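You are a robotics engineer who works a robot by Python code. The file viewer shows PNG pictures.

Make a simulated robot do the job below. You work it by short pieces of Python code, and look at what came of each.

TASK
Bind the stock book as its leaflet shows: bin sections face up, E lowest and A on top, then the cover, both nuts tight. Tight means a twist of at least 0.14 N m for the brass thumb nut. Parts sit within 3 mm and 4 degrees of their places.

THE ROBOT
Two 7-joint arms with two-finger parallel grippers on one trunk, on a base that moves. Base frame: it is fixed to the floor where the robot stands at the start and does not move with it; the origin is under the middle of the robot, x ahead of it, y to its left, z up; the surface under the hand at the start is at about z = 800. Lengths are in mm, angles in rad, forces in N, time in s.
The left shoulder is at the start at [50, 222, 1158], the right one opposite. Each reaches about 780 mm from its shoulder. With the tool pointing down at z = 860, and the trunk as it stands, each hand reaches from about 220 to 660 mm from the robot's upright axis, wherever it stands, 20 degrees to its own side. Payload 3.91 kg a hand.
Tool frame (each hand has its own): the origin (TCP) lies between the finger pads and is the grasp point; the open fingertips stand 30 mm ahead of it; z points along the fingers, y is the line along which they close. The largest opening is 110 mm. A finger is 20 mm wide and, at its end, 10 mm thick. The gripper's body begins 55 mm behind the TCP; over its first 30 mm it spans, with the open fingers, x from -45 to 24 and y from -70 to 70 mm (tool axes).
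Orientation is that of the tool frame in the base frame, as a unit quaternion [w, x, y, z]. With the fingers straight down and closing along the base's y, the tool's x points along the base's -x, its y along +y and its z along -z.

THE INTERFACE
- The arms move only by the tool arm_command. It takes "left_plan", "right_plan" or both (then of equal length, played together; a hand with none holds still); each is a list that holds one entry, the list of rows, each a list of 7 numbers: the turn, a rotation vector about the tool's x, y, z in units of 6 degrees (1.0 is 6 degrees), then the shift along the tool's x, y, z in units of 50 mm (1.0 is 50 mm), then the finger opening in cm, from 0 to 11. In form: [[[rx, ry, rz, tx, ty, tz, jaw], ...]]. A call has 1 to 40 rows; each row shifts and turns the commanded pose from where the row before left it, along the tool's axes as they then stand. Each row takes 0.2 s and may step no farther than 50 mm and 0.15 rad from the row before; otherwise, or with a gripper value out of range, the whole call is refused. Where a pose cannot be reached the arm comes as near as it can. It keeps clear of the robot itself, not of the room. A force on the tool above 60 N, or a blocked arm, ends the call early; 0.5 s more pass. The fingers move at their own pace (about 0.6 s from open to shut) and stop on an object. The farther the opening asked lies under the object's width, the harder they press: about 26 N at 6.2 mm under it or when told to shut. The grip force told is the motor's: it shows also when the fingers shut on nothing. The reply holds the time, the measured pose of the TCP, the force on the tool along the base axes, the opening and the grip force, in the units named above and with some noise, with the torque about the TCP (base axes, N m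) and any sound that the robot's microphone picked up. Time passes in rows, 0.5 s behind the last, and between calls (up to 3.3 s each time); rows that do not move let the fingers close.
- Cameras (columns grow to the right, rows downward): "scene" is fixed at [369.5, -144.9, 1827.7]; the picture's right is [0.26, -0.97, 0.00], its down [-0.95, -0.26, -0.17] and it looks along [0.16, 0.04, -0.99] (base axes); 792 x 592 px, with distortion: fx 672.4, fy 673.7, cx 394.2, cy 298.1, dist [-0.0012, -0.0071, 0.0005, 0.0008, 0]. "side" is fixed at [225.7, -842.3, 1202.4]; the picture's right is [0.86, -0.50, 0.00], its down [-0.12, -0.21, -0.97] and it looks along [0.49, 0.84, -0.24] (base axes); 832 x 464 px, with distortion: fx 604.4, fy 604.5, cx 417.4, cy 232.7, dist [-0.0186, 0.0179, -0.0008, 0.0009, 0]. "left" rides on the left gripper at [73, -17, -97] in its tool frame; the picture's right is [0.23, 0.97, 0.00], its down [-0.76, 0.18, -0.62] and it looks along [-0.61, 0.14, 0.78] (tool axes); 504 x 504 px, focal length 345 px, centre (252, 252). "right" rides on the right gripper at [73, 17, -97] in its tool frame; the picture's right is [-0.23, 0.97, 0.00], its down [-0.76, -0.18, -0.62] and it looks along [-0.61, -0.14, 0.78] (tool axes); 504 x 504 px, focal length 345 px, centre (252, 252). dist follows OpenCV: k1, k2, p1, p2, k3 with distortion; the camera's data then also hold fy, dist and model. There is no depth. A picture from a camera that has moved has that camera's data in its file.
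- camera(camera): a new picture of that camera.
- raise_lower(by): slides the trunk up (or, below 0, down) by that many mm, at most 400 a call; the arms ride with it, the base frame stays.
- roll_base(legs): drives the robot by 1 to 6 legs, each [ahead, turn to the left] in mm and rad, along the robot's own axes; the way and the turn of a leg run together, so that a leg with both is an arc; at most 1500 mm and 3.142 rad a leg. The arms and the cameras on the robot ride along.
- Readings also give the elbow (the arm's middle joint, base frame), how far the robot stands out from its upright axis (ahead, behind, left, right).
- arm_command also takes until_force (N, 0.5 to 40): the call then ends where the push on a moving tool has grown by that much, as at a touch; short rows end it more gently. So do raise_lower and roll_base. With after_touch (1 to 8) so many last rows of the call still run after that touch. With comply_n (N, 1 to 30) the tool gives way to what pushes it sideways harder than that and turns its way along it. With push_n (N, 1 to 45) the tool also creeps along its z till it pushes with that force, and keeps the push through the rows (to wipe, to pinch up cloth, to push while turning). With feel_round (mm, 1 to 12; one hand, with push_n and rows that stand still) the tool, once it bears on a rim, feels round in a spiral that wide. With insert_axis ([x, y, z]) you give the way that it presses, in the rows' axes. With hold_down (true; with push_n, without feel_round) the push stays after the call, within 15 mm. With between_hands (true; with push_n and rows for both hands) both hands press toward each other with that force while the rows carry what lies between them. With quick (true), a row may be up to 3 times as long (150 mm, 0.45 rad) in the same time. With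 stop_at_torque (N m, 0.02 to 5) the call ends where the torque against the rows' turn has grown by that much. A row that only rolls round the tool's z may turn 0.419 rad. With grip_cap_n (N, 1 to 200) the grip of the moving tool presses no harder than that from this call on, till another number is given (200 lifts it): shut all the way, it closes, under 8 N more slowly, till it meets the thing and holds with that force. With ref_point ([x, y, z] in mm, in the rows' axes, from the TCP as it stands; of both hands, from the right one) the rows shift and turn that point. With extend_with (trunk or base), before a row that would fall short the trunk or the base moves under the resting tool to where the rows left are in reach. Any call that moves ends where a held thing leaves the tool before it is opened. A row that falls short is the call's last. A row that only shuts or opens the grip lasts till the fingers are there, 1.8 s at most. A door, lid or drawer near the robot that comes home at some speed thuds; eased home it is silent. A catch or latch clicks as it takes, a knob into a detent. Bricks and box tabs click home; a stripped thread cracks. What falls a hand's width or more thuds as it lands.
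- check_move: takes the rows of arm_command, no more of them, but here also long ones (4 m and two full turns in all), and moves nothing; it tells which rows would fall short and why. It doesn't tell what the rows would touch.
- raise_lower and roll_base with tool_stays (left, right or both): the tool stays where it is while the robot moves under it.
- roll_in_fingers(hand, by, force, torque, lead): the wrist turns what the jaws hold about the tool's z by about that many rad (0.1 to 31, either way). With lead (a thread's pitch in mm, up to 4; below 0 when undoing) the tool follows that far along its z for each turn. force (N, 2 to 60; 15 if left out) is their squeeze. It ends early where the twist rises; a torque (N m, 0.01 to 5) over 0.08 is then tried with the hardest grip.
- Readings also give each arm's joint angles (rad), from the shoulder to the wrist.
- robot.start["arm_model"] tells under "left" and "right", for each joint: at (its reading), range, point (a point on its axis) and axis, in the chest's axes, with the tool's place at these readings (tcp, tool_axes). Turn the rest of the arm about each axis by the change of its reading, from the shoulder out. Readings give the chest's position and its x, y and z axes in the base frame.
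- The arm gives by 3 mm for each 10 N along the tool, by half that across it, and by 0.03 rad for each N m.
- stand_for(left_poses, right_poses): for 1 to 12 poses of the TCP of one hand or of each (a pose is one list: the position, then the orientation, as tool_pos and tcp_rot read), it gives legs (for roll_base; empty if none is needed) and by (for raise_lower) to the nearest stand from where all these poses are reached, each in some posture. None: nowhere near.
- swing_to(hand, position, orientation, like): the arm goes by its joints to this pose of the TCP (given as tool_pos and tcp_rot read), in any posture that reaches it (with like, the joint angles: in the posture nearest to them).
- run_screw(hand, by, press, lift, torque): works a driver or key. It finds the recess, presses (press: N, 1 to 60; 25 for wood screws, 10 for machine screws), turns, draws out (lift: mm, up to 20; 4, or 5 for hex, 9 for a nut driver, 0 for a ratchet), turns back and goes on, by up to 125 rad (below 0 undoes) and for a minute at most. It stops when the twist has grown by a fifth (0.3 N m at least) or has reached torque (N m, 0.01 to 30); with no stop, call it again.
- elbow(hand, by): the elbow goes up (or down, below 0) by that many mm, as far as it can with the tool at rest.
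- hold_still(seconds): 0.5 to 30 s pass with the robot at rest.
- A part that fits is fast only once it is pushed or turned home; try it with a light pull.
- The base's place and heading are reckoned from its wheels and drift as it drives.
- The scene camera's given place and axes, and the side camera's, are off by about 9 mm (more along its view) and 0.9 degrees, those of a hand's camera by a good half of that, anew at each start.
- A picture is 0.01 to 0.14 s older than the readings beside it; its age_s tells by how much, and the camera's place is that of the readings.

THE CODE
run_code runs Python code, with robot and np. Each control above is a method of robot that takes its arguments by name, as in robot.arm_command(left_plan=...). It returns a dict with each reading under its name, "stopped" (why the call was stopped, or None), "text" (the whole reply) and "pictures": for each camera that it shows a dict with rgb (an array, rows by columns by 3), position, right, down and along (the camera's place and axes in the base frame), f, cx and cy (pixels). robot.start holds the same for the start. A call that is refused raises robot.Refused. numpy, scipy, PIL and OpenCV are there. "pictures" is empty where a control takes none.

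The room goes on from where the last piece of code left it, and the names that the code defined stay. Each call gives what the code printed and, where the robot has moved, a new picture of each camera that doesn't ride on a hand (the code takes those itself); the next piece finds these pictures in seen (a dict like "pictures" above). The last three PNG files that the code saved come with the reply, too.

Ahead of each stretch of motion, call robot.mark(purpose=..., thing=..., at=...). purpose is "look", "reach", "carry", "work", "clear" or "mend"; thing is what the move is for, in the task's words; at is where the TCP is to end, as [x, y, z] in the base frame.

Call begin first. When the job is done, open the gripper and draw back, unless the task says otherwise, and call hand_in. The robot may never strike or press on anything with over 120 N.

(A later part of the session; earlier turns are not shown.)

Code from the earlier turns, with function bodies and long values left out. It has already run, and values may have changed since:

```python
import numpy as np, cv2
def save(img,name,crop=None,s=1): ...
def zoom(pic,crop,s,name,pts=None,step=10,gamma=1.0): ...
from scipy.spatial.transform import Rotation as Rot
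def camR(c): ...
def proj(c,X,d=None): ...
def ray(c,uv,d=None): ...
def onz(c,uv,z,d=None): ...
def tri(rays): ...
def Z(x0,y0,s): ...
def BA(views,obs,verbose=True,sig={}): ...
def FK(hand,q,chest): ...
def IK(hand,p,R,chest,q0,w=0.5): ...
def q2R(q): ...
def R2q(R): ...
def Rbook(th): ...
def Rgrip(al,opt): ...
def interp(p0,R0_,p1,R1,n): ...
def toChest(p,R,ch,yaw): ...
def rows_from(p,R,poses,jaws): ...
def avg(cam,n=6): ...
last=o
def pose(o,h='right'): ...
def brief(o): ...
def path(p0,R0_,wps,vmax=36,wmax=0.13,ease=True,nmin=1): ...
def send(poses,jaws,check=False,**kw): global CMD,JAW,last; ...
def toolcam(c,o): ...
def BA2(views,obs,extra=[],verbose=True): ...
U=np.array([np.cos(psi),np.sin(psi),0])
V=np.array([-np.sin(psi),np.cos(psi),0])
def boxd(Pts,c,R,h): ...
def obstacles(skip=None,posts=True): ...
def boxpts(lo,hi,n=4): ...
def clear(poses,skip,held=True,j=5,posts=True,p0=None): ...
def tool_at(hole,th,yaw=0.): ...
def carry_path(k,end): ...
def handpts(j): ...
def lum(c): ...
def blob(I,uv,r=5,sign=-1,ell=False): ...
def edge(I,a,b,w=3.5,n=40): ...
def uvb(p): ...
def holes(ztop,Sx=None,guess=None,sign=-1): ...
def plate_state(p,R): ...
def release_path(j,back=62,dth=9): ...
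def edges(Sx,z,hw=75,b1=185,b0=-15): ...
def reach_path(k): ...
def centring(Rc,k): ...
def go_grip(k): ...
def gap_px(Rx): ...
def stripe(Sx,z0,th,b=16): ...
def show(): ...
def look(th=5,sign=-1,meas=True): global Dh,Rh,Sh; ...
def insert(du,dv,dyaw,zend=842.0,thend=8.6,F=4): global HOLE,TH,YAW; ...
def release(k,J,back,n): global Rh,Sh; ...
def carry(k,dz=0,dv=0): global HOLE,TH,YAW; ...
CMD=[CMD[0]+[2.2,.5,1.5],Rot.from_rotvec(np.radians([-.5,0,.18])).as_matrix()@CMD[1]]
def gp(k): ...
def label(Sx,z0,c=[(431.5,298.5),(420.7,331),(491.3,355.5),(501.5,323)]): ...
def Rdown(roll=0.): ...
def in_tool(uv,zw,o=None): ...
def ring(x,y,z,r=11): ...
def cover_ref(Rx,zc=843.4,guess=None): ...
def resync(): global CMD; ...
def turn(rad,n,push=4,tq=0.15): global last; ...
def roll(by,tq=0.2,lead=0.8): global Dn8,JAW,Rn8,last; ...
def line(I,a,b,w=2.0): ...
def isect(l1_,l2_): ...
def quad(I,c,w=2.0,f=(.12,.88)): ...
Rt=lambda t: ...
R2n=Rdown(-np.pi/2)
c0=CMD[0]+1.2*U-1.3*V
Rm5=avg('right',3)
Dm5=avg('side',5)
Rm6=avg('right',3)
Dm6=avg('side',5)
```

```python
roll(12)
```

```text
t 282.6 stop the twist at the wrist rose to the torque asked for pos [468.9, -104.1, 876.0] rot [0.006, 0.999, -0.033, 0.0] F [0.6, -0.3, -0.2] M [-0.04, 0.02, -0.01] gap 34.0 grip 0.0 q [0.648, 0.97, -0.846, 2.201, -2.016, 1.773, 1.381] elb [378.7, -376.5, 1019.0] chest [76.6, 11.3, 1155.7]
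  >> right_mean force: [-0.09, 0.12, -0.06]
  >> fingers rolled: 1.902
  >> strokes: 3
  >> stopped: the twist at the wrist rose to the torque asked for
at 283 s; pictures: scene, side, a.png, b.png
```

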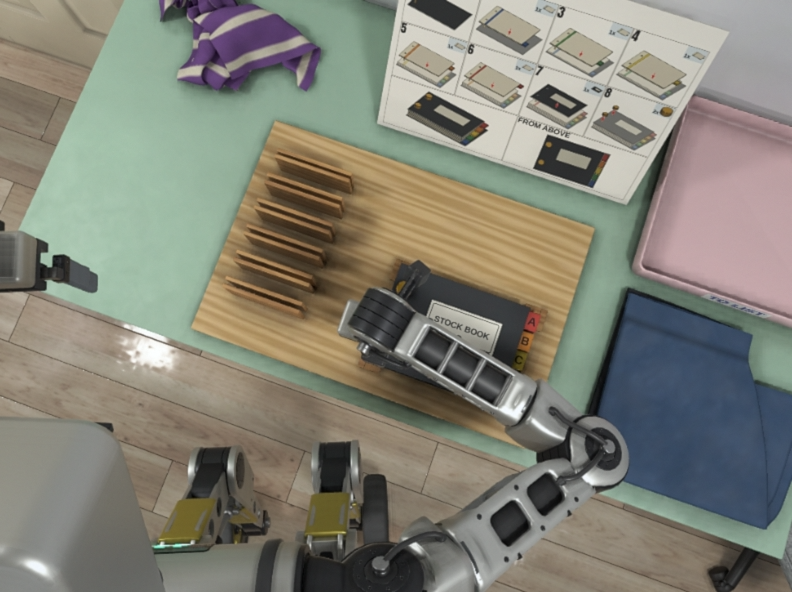

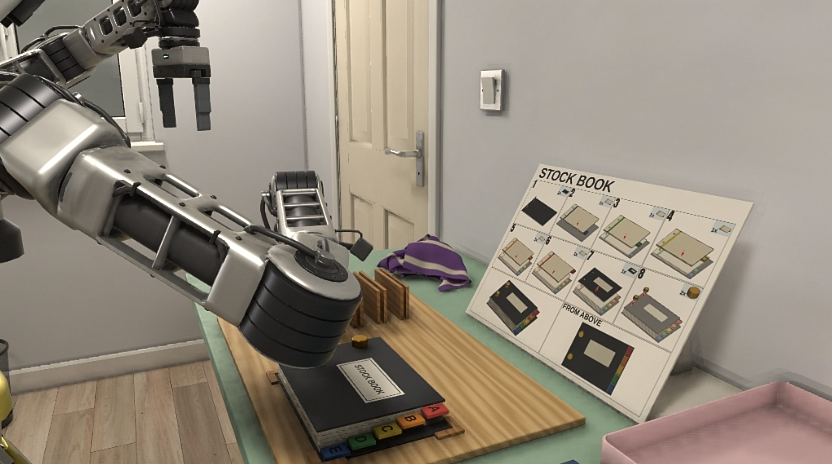

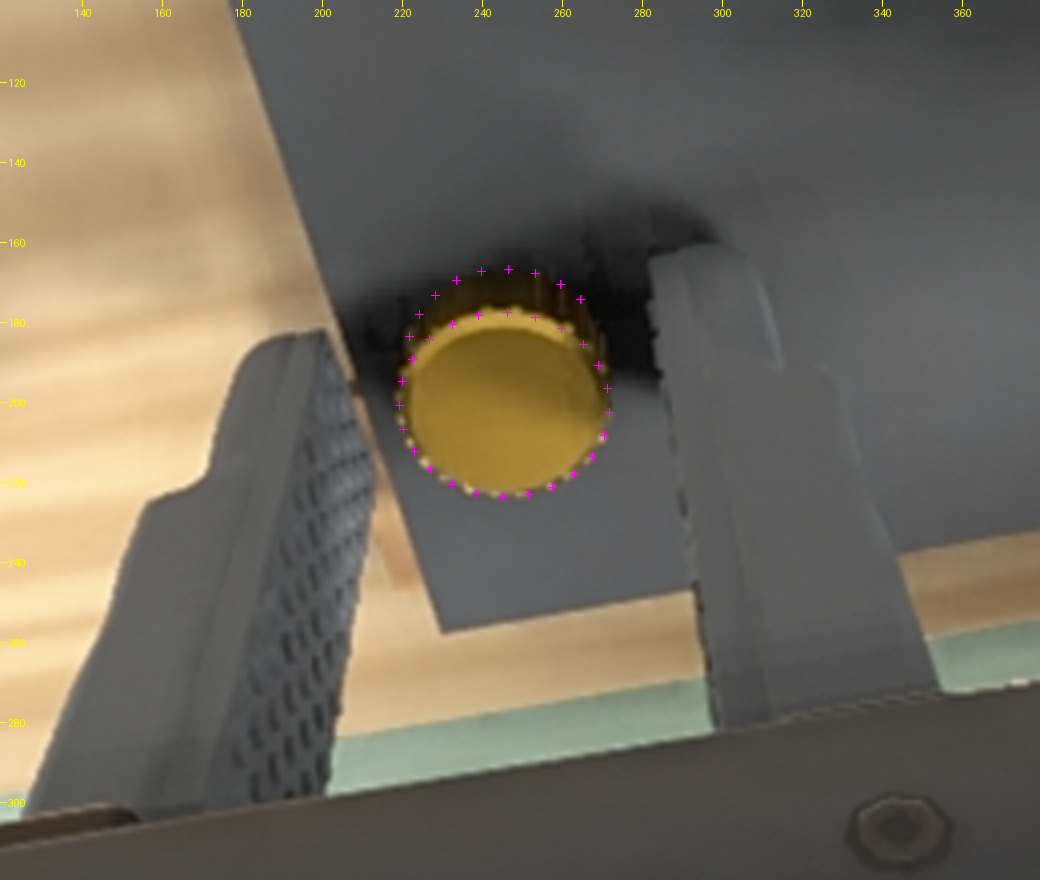

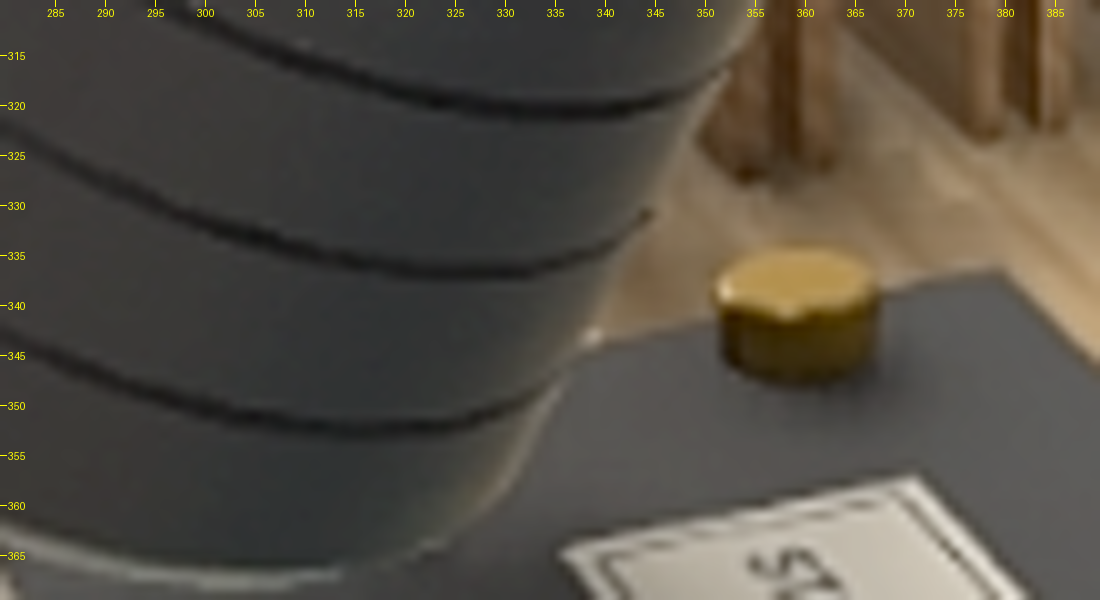

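```python
p0,R0_=CMD;end=np.array([385,-400,1030.])
Re=Rot.from_rotvec([0,0,-0.5]).as_matrix()@R0_
pp=path(p0,R0_,[(p0+[0,0,40],R0_),(p0+[-12,-70,115],Rot.from_rotvec([0,0,-0.12]).as_matrix()@R0_),(end,Re)],vmax=40)
robot.mark(purpose='clear',thing='stock book',at=end.tolist())
send(pp,[34,40]+list(np.linspace(60,110,4))+[110]*(len(pp)-6),check=True)
Sf=avg('scene',6);Df=avg('side',6)
zoom(Sf,(350,245,560,430),6,'a.png',step=10,gamma=.8)
zoom(Df,(260,325,470,464),6,'b.png',step=10,gamma=.7)
label(Sf,840.5);edges(Sf,840.5,78,185,-18)
```

```text
t 285.3 stop None pos [384.5, -402.4, 1026.9] rot [0.006, 0.961, -0.277, 0.002] F [0.3, 0.1, -0.4] M [0.03, 0.0, -0.03] gap 110.0 grip 0.0 q [1.068, 2.349, -1.133, 2.224, -1.267, 1.415, 0.803] elb [105.8, -451.3, 1256.3] chest [76.6, 11.4, 1155.2]
  >> right joints allow a turn about the tool's z of: [2.269, -3.84]
   rows 11 err [-0.5 -2.4 -3.1] [-0.13 -0.38  0.28]
   left [ 26.7  -44.68] [  5.66 -44.64]
   near [ -9.34 -77.52] [  -9.46 -122.42]
   far [ 41.31 -76.76] [  41.23 -121.68]
   far [ 78.59 -70.66] [  78.77 -134.77]
   near [-78.57 -70.65] [ -78.78 -134.74]
   spine [-25.9   17.03] [25.38 17.03]
at 285 s; pictures: scene, side, a.png, b.png
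```

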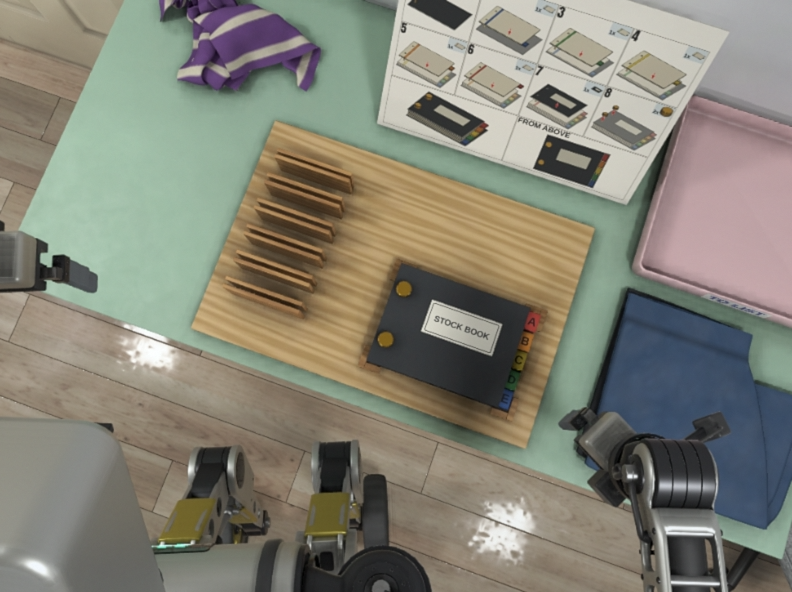

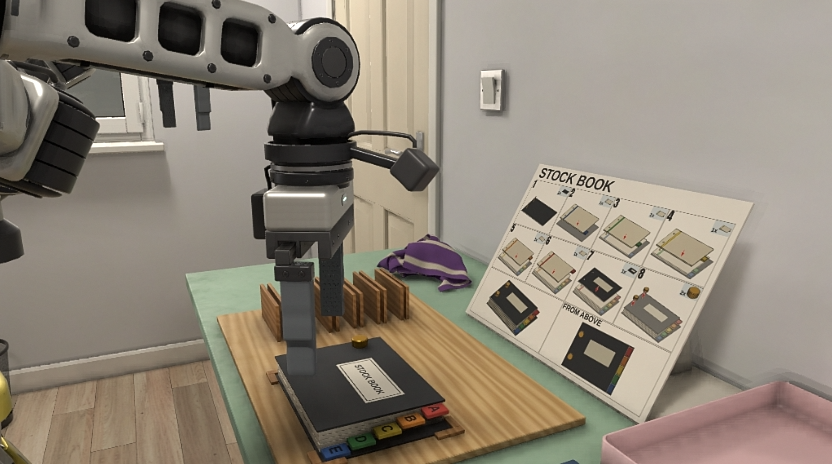

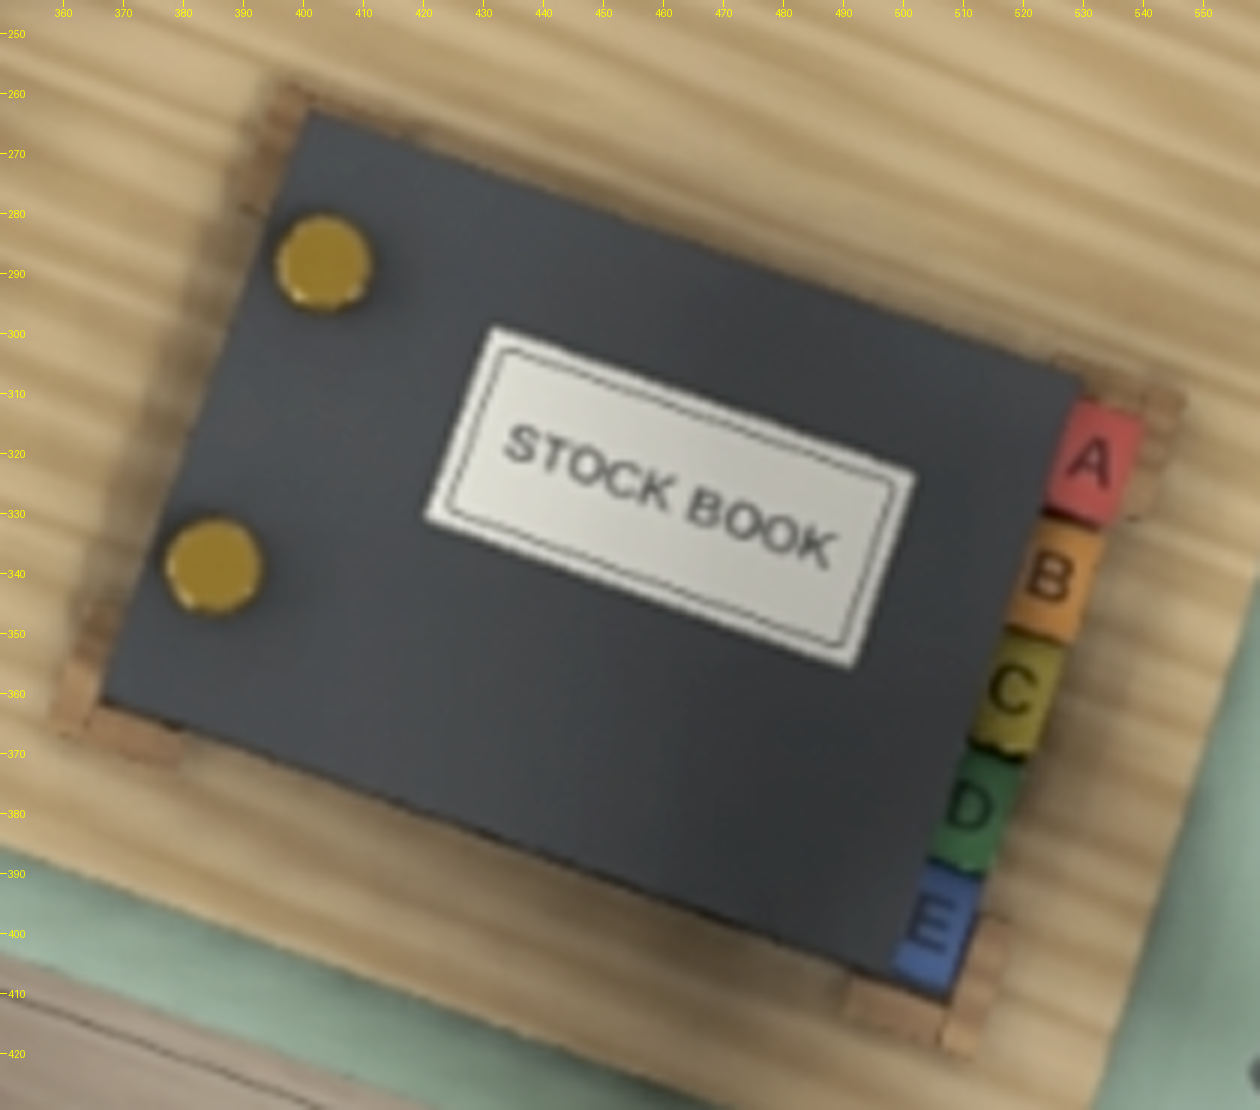

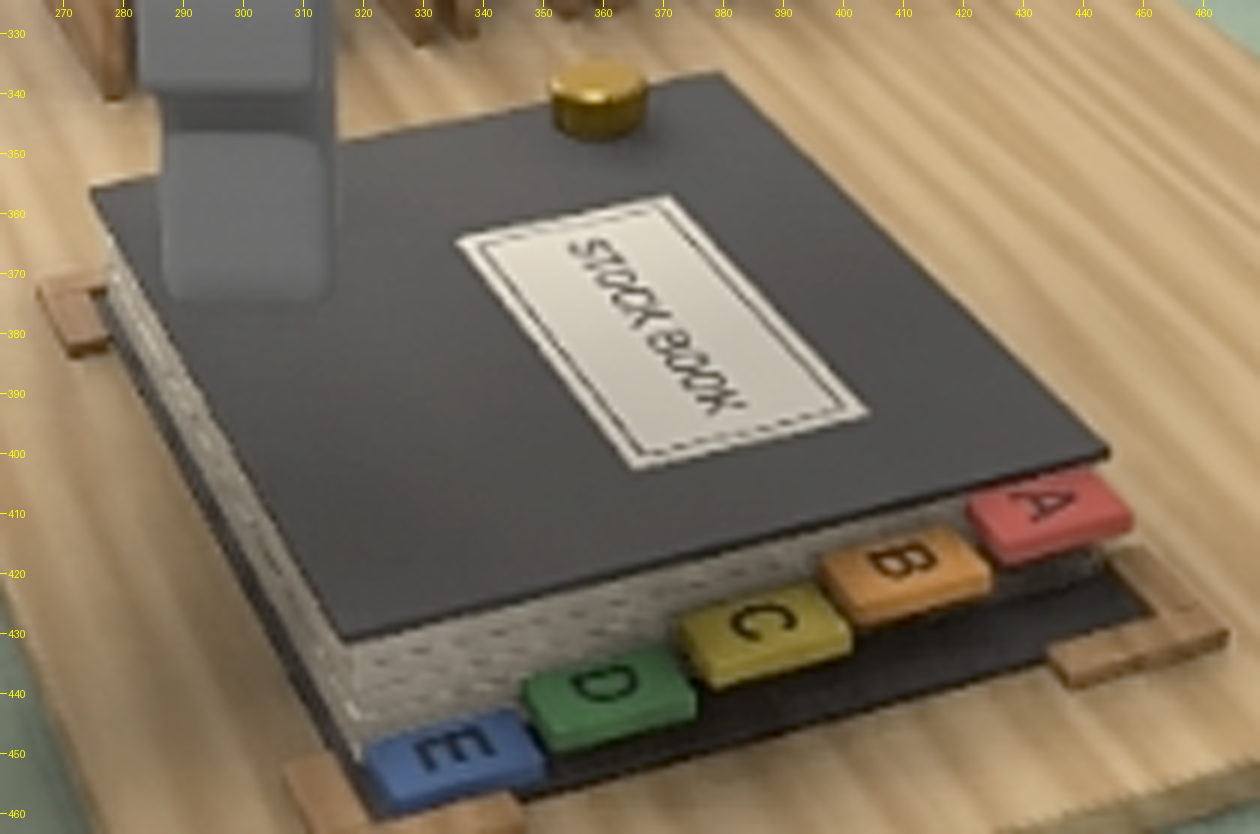

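Request:
hand_in()

```text
Handed in.
```

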